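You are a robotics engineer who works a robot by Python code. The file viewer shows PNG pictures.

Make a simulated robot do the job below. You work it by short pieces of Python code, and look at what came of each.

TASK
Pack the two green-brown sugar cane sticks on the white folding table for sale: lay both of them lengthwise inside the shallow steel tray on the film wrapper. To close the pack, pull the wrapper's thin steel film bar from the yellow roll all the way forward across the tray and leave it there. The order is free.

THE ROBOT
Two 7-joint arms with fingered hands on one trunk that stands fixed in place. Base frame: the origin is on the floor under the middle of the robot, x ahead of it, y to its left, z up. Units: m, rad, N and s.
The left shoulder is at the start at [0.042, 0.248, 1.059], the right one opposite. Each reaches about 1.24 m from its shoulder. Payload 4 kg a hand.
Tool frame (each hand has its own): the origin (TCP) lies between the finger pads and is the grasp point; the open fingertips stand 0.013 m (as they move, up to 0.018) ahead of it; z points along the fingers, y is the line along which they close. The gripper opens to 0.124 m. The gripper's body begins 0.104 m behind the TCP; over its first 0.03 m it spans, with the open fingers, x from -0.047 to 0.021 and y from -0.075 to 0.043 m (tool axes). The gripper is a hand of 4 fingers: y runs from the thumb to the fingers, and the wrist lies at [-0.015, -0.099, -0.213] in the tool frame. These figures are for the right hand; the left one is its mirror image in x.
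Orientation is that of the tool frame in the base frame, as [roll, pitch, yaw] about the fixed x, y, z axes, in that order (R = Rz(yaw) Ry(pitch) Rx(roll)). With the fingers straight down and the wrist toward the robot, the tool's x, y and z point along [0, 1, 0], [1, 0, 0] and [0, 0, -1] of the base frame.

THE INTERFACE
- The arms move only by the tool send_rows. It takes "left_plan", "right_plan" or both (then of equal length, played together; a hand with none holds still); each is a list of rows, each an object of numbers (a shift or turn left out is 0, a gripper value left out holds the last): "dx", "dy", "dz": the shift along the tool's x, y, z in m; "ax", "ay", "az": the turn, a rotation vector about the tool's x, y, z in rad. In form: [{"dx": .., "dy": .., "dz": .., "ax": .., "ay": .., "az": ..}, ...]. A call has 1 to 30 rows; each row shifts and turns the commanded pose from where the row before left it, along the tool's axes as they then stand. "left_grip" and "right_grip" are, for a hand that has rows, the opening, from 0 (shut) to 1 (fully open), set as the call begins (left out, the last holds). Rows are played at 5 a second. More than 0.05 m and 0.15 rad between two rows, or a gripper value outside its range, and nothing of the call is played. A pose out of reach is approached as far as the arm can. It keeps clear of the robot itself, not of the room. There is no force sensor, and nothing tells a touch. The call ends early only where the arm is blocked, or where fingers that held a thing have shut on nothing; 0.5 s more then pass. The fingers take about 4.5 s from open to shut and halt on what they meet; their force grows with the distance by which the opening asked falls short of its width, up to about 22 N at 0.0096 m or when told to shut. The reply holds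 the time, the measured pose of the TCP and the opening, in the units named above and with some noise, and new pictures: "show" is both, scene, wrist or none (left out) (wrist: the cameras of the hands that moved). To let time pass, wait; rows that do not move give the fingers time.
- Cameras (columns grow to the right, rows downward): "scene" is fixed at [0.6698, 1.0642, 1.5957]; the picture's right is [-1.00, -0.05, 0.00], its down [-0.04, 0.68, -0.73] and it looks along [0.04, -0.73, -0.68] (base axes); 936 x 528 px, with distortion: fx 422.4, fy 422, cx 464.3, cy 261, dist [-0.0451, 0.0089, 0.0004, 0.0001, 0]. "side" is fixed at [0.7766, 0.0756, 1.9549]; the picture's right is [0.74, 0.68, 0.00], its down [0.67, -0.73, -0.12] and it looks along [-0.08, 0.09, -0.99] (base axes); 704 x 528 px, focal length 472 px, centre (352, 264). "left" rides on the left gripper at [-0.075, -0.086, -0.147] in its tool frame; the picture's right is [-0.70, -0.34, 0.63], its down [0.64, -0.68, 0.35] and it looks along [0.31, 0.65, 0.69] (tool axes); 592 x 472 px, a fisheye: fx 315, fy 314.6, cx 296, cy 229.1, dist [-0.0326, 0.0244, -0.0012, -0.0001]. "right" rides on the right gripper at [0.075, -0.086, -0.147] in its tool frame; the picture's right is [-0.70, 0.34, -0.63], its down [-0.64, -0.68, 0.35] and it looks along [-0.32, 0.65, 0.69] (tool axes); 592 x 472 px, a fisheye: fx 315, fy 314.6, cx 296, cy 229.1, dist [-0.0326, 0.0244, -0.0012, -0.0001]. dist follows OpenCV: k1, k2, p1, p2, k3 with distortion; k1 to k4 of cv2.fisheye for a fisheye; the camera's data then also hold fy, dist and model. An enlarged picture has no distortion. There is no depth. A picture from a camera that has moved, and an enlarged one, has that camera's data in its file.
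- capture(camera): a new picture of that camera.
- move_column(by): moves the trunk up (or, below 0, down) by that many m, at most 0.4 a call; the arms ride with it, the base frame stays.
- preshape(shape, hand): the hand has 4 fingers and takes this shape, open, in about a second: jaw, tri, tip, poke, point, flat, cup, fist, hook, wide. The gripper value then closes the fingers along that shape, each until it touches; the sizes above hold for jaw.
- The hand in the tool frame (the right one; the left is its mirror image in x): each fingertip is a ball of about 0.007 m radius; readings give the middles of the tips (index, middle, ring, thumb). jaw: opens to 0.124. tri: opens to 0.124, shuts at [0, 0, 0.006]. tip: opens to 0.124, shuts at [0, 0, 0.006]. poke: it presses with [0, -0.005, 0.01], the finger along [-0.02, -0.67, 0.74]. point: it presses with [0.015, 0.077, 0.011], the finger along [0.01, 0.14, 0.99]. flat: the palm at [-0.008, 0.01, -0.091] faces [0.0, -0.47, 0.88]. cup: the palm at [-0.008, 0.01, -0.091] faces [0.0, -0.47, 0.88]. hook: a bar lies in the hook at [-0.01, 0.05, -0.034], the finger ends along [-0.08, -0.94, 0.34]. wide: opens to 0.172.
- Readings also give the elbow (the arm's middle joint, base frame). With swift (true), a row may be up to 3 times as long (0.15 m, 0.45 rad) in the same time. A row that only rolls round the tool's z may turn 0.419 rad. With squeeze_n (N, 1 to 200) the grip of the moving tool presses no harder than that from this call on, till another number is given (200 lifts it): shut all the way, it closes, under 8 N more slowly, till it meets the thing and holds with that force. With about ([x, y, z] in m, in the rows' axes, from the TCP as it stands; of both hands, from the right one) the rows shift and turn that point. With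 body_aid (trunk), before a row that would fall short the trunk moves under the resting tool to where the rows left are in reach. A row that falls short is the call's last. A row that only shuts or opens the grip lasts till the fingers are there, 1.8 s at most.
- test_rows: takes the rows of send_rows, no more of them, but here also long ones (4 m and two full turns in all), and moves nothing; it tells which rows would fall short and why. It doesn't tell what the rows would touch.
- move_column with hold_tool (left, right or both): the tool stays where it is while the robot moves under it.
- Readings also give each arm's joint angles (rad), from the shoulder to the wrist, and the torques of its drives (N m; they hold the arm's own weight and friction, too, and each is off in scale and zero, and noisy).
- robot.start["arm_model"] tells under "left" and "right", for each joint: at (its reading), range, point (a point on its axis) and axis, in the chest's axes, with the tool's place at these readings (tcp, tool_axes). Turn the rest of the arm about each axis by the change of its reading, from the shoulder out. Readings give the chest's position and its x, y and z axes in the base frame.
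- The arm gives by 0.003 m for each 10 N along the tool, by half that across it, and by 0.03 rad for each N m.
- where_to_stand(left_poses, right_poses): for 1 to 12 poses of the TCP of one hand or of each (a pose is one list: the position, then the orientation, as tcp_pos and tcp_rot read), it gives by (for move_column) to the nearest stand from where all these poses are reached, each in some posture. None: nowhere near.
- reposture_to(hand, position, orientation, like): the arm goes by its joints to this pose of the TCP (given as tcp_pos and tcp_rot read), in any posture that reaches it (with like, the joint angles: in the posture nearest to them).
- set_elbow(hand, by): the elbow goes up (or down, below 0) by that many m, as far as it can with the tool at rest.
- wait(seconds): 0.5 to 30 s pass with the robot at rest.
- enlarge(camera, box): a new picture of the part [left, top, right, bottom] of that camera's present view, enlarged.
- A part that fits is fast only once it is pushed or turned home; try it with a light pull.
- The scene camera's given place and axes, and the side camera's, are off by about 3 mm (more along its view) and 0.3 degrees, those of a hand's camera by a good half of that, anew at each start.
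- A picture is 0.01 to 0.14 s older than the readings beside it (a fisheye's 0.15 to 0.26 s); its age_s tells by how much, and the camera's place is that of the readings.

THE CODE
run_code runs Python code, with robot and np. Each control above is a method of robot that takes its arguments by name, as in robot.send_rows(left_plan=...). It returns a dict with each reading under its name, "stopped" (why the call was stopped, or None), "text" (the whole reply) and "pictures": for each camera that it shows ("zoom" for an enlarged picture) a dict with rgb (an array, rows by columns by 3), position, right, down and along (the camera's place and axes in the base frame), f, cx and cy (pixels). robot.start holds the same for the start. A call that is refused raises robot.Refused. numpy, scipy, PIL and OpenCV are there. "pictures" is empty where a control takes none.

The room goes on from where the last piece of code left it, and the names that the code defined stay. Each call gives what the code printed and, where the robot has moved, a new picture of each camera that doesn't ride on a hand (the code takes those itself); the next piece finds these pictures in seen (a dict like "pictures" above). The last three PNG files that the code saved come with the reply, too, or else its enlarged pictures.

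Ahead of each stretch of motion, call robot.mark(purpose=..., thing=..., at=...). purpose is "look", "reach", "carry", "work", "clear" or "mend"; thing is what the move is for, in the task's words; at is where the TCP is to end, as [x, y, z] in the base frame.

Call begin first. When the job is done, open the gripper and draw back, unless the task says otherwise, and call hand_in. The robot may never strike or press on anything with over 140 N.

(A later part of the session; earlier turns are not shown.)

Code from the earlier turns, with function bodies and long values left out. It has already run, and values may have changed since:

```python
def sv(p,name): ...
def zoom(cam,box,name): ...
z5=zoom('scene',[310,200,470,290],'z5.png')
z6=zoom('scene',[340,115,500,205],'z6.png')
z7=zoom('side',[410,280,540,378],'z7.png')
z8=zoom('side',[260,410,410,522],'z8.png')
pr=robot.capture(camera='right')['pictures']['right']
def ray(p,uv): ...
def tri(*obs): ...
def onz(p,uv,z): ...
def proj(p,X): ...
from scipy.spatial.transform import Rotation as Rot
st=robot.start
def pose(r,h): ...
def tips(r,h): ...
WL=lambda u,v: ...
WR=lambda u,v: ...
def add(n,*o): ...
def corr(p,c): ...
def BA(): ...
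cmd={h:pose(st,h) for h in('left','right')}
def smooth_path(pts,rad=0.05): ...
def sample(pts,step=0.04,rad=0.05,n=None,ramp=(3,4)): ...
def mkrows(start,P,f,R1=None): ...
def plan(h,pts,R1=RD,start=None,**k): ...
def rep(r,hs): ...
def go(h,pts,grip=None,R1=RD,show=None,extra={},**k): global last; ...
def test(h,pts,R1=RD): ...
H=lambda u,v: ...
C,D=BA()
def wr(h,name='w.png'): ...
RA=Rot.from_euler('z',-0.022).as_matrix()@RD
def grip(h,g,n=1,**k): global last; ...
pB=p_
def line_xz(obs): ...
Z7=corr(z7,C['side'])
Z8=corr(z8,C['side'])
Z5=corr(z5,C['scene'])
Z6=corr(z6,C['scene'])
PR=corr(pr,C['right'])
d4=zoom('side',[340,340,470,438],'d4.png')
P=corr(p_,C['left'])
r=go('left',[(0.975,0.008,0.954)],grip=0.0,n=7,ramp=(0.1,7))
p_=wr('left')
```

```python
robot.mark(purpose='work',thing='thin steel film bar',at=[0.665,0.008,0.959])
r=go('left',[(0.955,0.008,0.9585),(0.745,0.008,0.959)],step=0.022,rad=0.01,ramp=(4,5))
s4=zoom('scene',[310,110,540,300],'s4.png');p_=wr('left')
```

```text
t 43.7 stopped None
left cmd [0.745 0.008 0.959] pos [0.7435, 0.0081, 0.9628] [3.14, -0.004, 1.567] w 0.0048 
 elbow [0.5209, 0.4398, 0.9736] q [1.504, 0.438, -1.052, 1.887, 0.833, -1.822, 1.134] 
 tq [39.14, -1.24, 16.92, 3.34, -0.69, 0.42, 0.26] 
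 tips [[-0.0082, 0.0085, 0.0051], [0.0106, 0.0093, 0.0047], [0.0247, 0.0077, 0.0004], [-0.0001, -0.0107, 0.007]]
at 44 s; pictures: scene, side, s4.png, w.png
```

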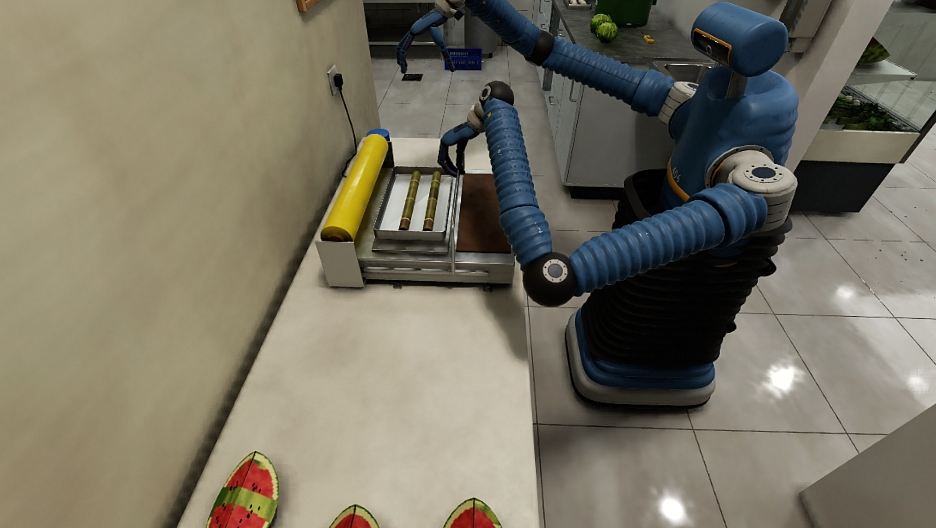

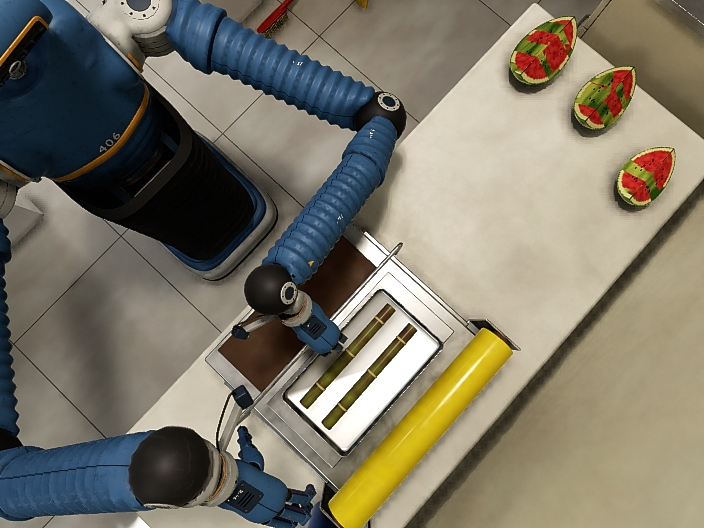

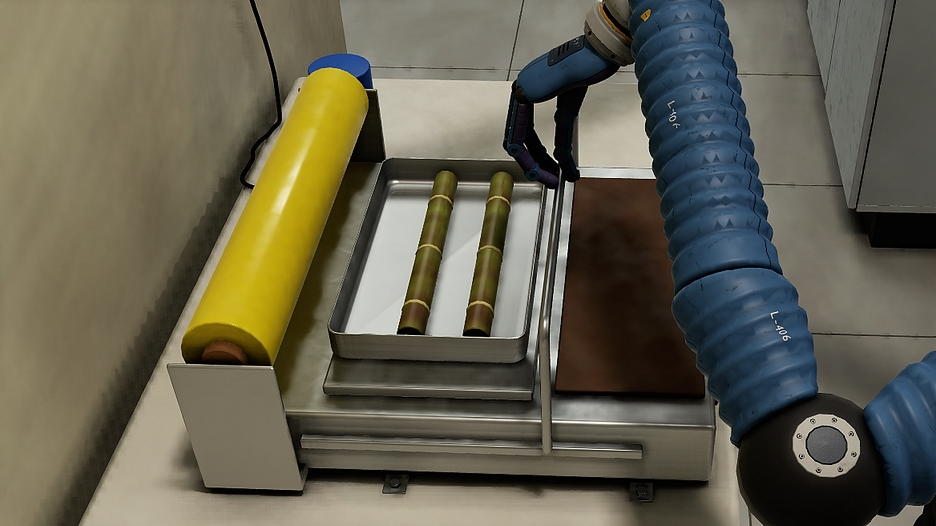

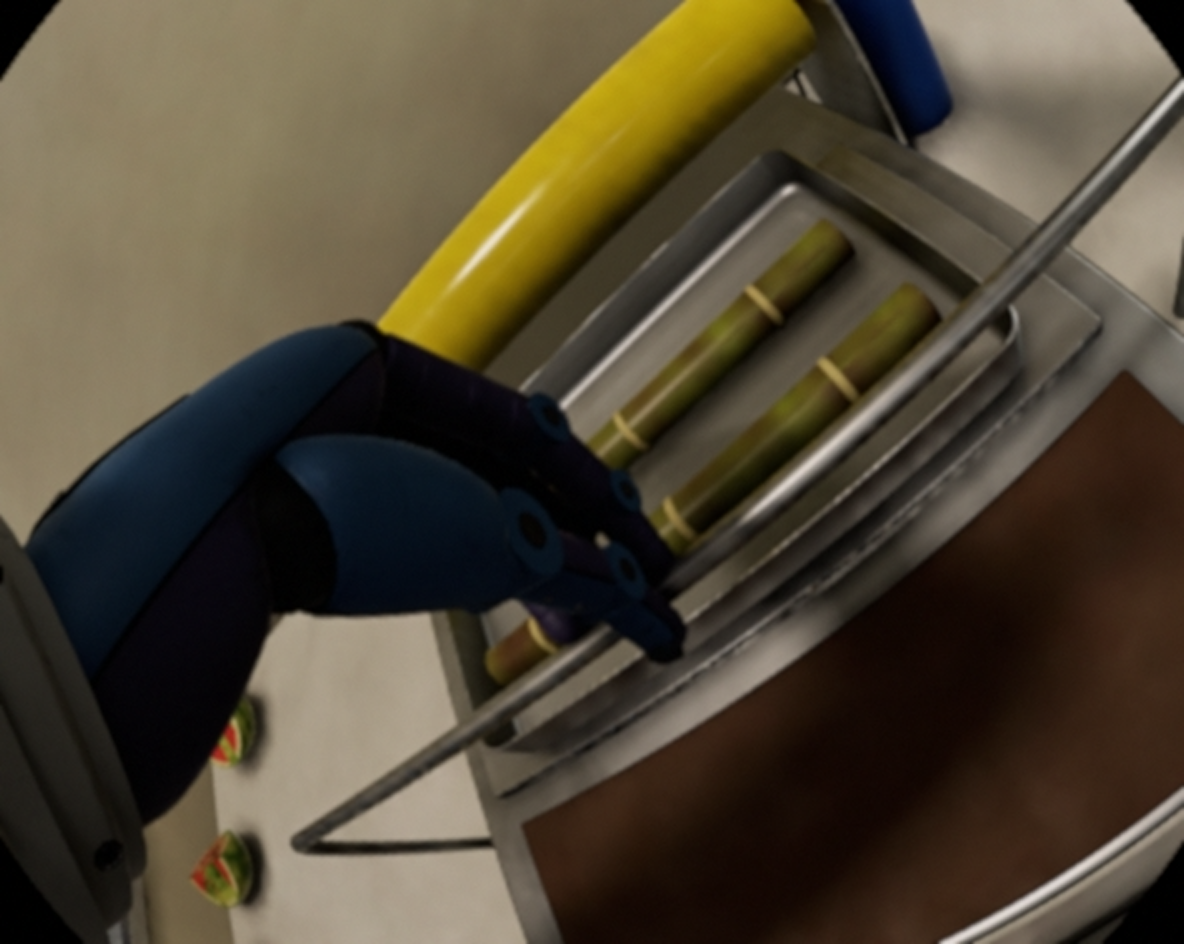

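```python
def jac(r,h):
    m=st['arm_model'][h];q=np.array(r[h+'_joint angles'])-m['at']
    pts=np.array(m['point']+[m['tcp']]);ax=np.array(m['axis'])
    for i in range(7):
        R=Rot.from_rotvec(ax[i]*q[i]).as_matrix()
        pts[i+1:]=pts[i]+(pts[i+1:]-pts[i])@R.T;ax[i+1:]=ax[i+1:]@R.T
    A=np.array(r['chest axes']).T
    return (np.cross(ax,pts[7]-pts[:7])@A.T)
r0=r
def dF(r,r0): return np.linalg.lstsq(jac(r,'left'),np.array(r['left_joint torques'])-r0['left_joint torques'],rcond=None)[0]
prev=r
for x in [0.728,0.712,0.697,0.683,0.670,0.658,0.648]:
    rows,end=plan('left',[(x,0.008,0.959)],n=2,ramp=(.1,.1))
    r=robot.send_rows(left_plan=rows);cmd['left']=end
    lag=r['left_tcp_pos'][0]-x;fy=np.mean([t[1] for t in r['left_fingertips'][:3]]);F=dF(r,prev)
    print(x,r['clock'],r['stopped'],r['left_tcp_pos'],r['left_tcp_rot'],'lag',round(lag,4),'fy',round(fy,4),'w',r['left_grip_width'],'dF',F,r['left_joint torques'],r['left_joint angles'][5],r['left_elbow'])
    prev=r
    if r['stopped'] or lag>0.002 or fy>0.011 or F[0]<-8: break
s4=zoom('scene',[400,200,560,300],'s4.png');d4=zoom('side',[190,200,540,528],'d4.png');p_=wr('left')
```

```text
0.728 44.5 None [0.7324, 0.0075, 0.9615] [3.133, -0.002, 1.57] lag 0.0044 fy 0.0108 w 0.0047 dF [-17.5742   1.644   -1.1495] [36.9, -4.21, 15.03, 9.15, 4.22, -1.25, -0.21] -1.819 [0.5158, 0.4469, 0.9786]
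at 45 s; pictures: scene, side, s4.png, d4.png, w.png
```

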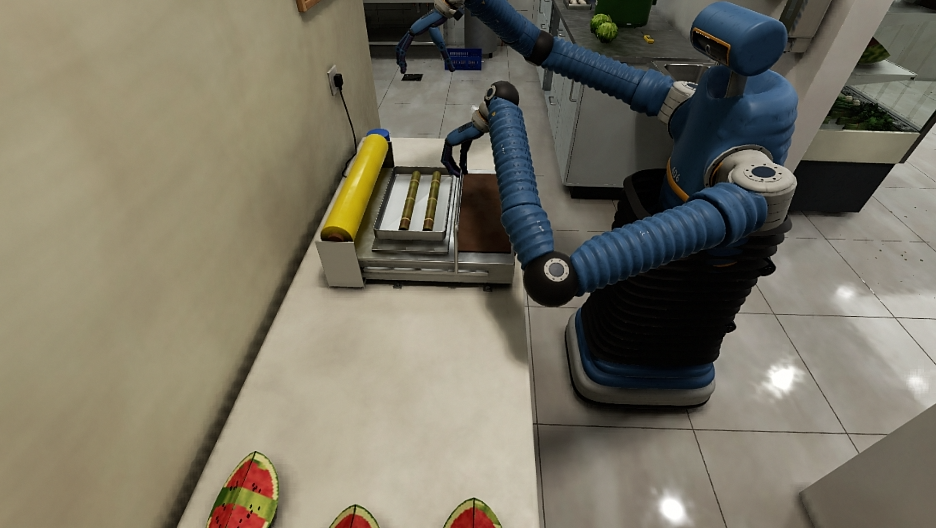

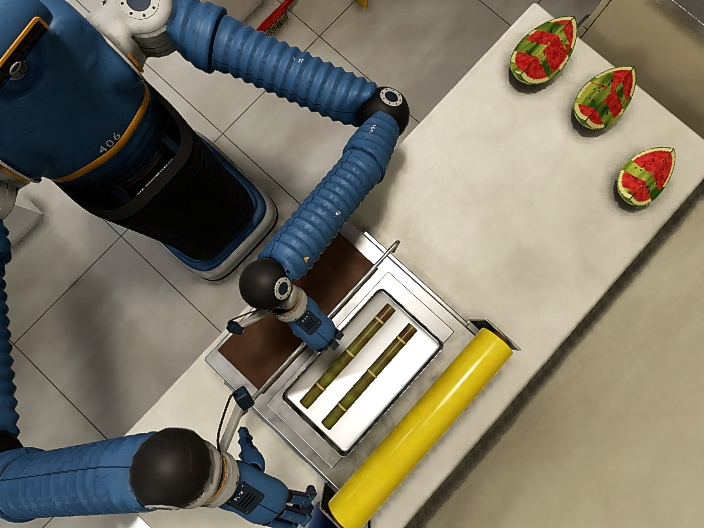

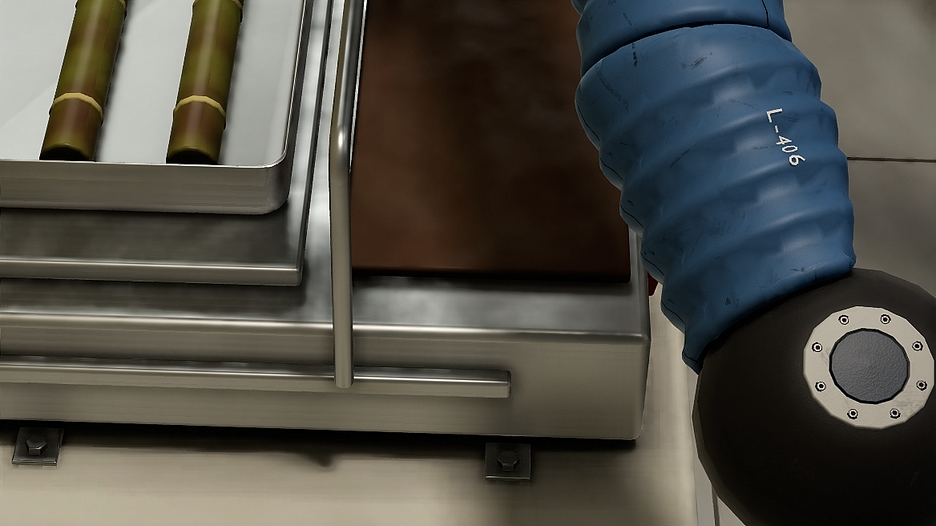

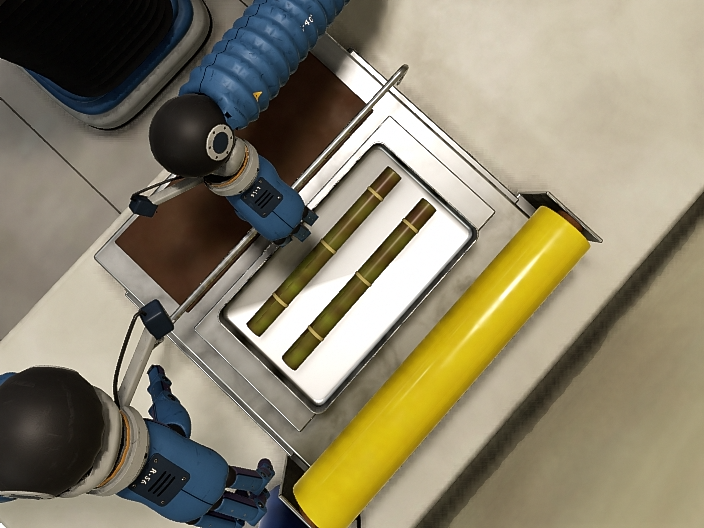

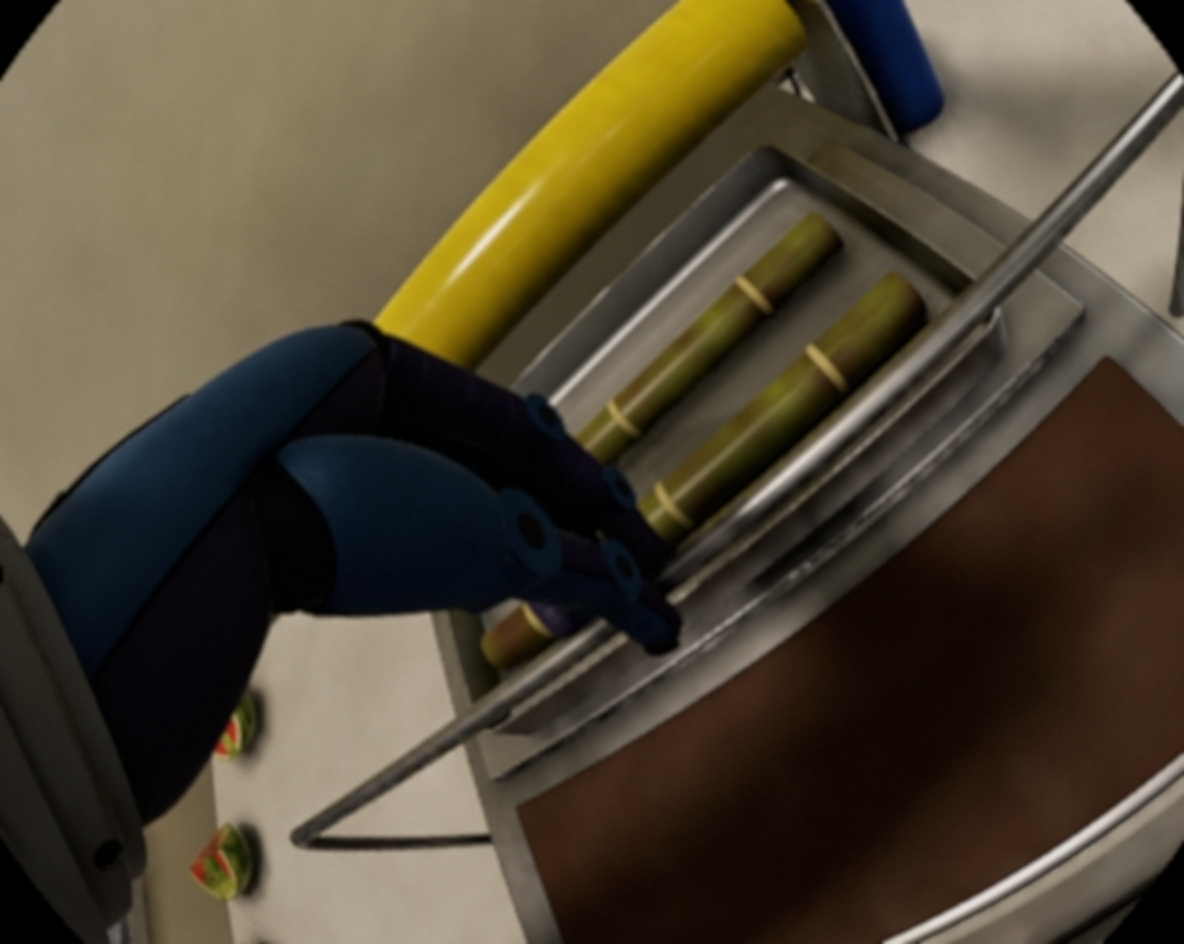

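```python
e1=zoom('side',[345,215,463,303],'e1.png');e2=zoom('side',[195,360,313,448],'e2.png')
S=corr(s4,C['scene'])
def ony(p,u,y):
    o,d=ray(p,u);return o+d*(y-o[1])/d[1]
print('leg now',ony(S,(344,382),0.264),'start',ony(Z5,(337,410),0.264),'rail ends',ony(S,(510,390),0.26),ony(Z5,(317,408),0.26))
P=corr(p_,C['left']);print([onz(P,H(*u),0.9564) for u in [(700,556),(830,443),(1000,282)]])
pr2=wr('right','e3.png')
```

```text
leg now [0.7354 0.264  0.8026] start [0.977  0.264  0.8014] rail ends [0.6507 0.26   0.7967] [0.9878 0.26   0.7983]
[array([ 0.7342, -0.013 ,  0.9564]), array([ 0.7349, -0.0613,  0.9564]), array([ 0.7351, -0.1284,  0.9564])]
at 45 s; pictures: e1.png, e2.png, e3.png
```

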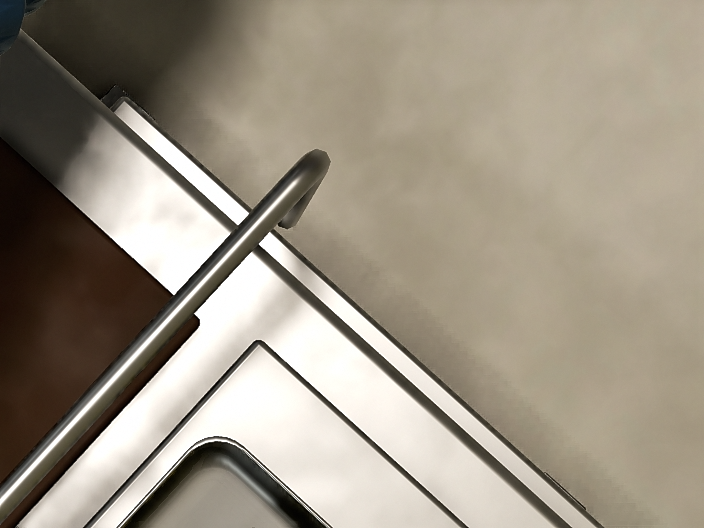

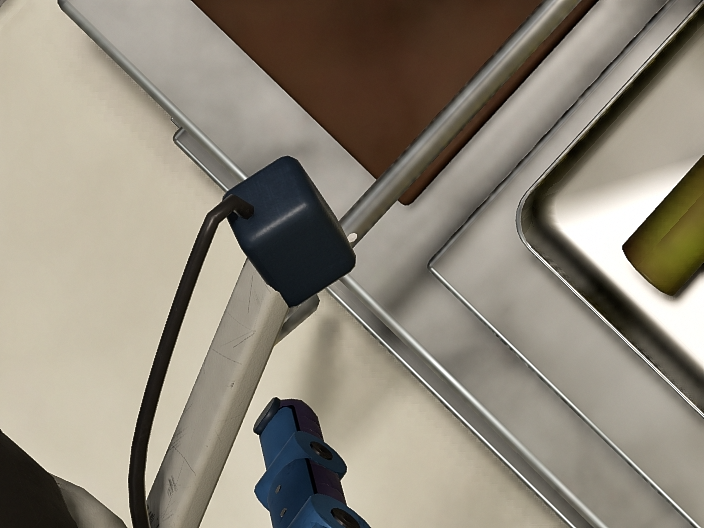

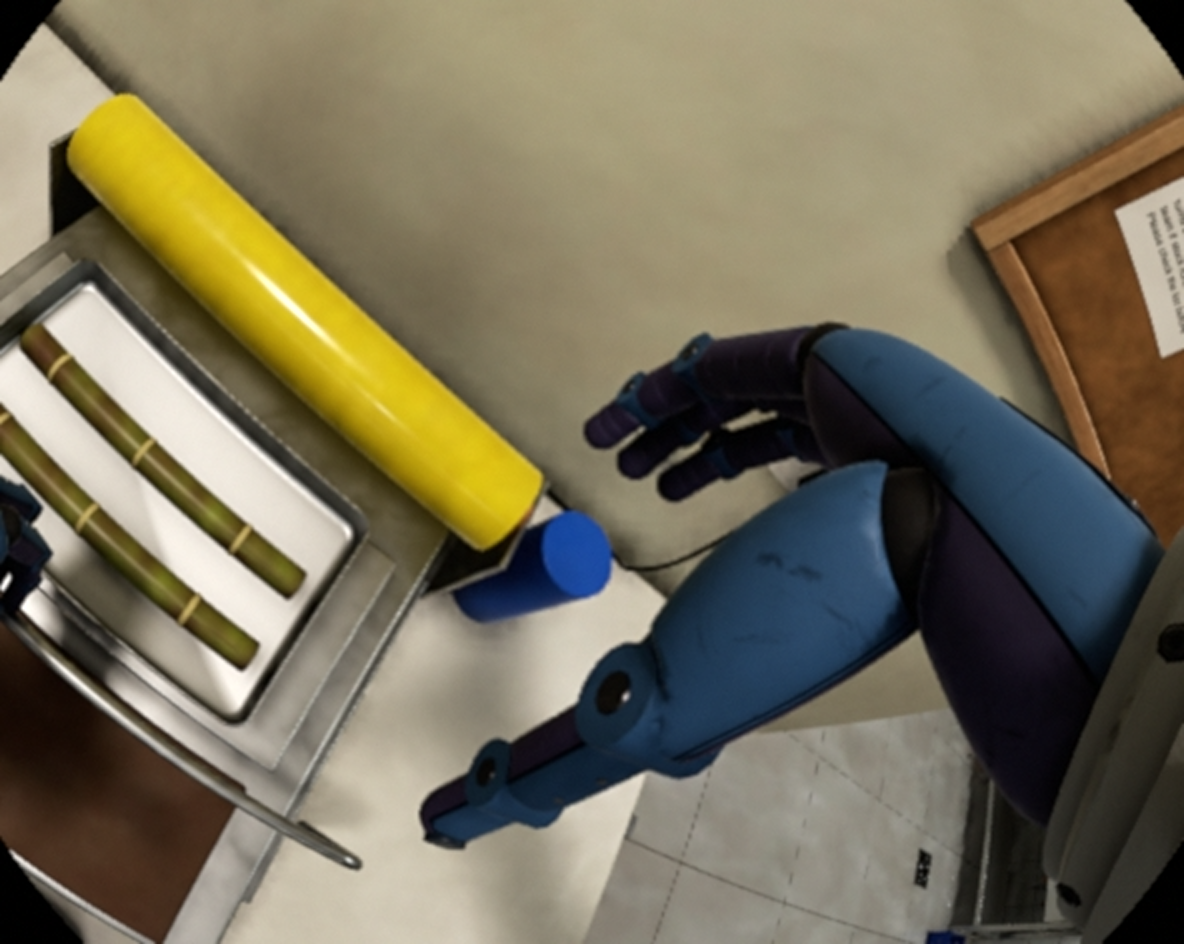

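```python
test('left',[(0.733,0.008,1.03),(0.68,0.20,1.09)])
robot.mark(purpose='clear',thing='thin steel film bar',at=[0.68,0.20,1.09])
r=go('left',[(0.733,0.008,0.960)],grip=0.33,n=5,ramp=(.1,.1))
if r['stopped'] is None and r['left_grip_width']>0.03:
    r=go('left',[(0.733,0.008,1.04),(0.68,0.20,1.09)],grip=1.0,step=0.035,rad=0.05,ramp=(3,4))
print(r['right_tcp_pos'],r['right_grip_width'])
f1=zoom('scene',[400,200,560,300],'f1.png');f2=zoom('side',[190,200,540,528],'f2.png');f3=zoom('scene',[300,110,540,300],'f3.png')
```

```text
every row is in reach
left fingertips at the last pose, as now bent (base frame): [[0.69, 0.19, 1.087], [0.691, 0.208, 1.087], [0.689, 0.224, 1.092], [0.671, 0.199, 1.086]]
t 46.0 stopped None
left cmd [0.733 0.008 0.96 ] pos [0.7315, 0.0082, 0.9631] [3.14, -0.002, 1.569] w 0.0402 
 elbow [0.5176, 0.4443, 0.9776] q [1.522, 0.452, -1.075, 1.915, 0.857, -1.822, 1.169] 
 tq [39.46, -0.86, 17.58, 2.57, -1.15, 0.35, 0.14] 
 tips [[-0.0089, 0.0281, 0.0053], [0.0089, 0.0278, 0.0049], [0.0254, 0.0284, 0.0003], [0.001, -0.0271, 0.008]]
t 49.4 stopped None
left cmd [0.68 0.2  1.09] pos [0.678, 0.1981, 1.0928] [3.14, -0.002, 1.57] w 0.1162 
 elbow [0.4195, 0.6096, 1.0874] q [1.752, 0.831, -1.056, 2.04, 1.213, -1.772, 1.063] 
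 tq [33.88, -1.63, 16.07, -2.47, -1.14, 0.33, 0.14] 
 tips [[-0.0082, 0.0693, 0.0049], [0.0087, 0.0691, 0.0052], [0.0258, 0.0699, -0.0005], [0.0, -0.0696, 0.0018]]
[0.8374, -0.1669, 1.1851] 0.1239
at 50 s; pictures: scene, side, f1.png, f2.png, f3.png
```

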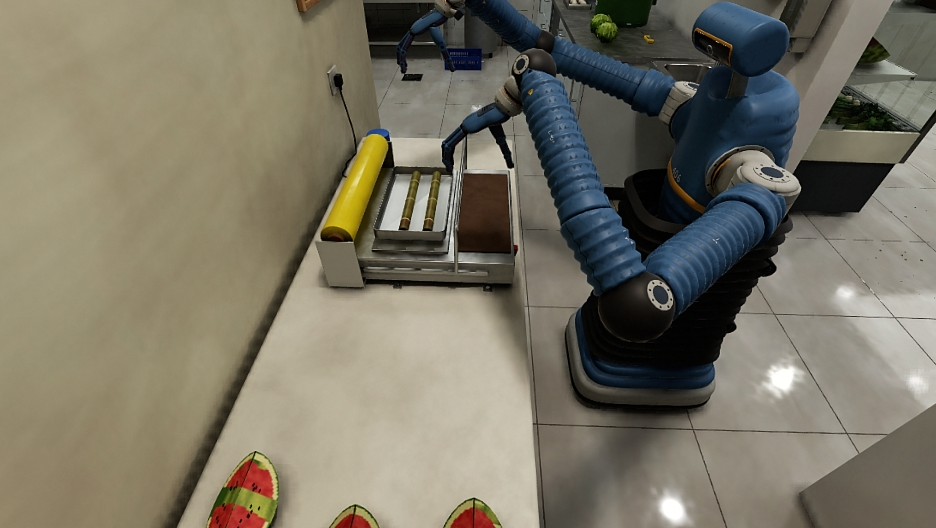

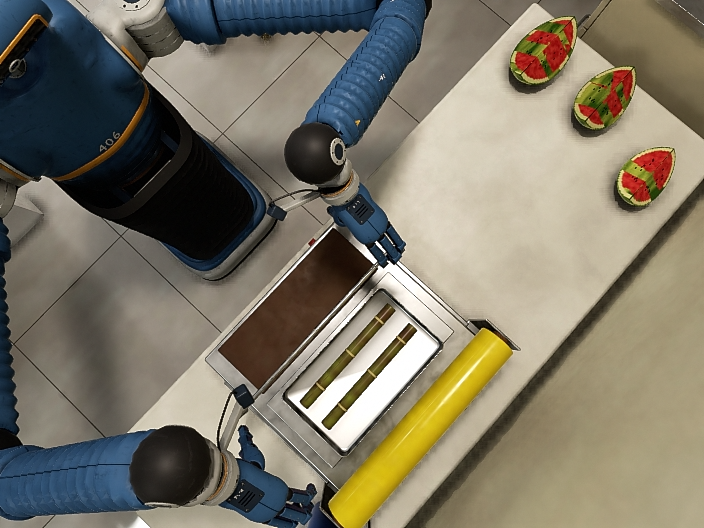

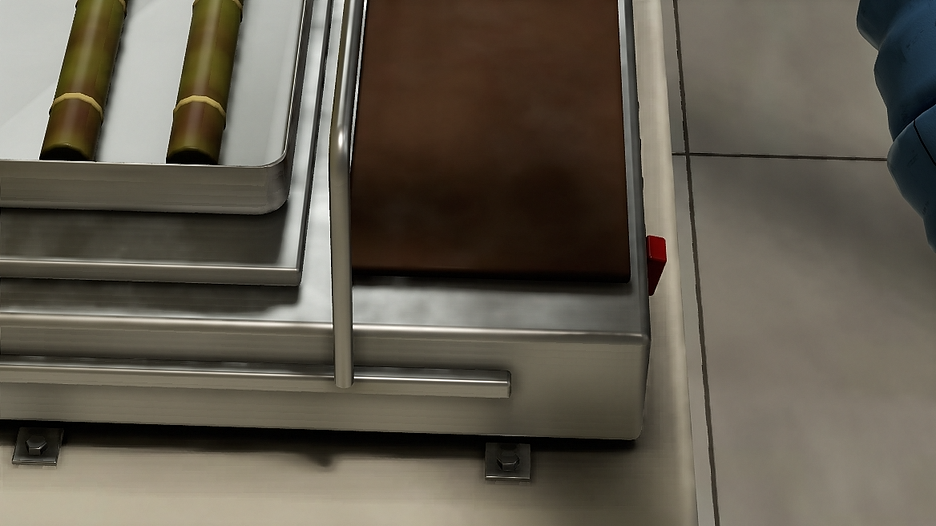

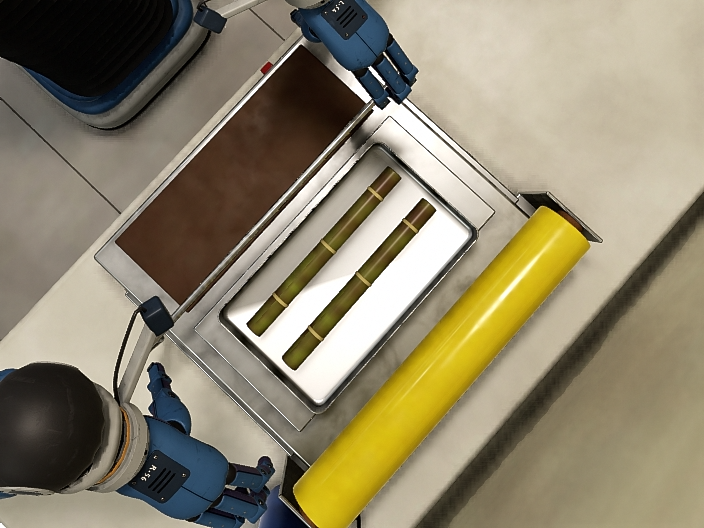

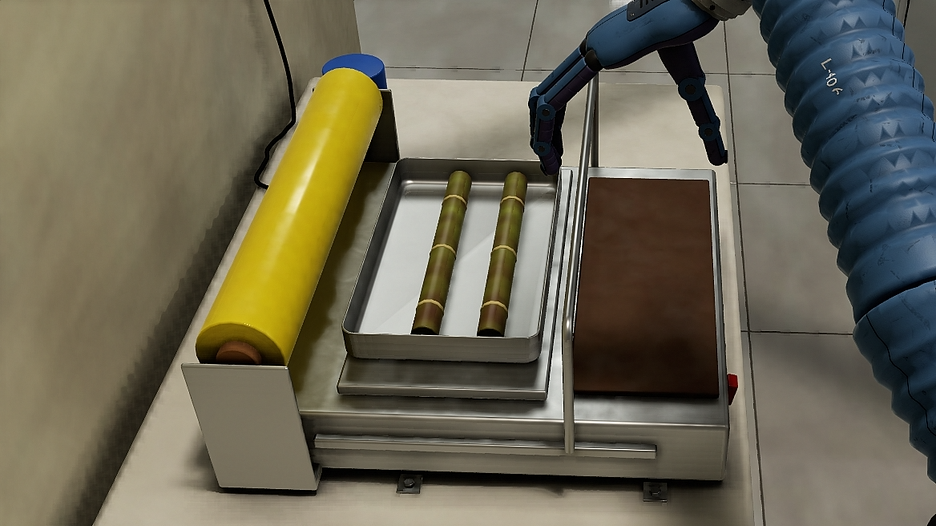

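Request:
hand_in()

```text
Handed in.
```

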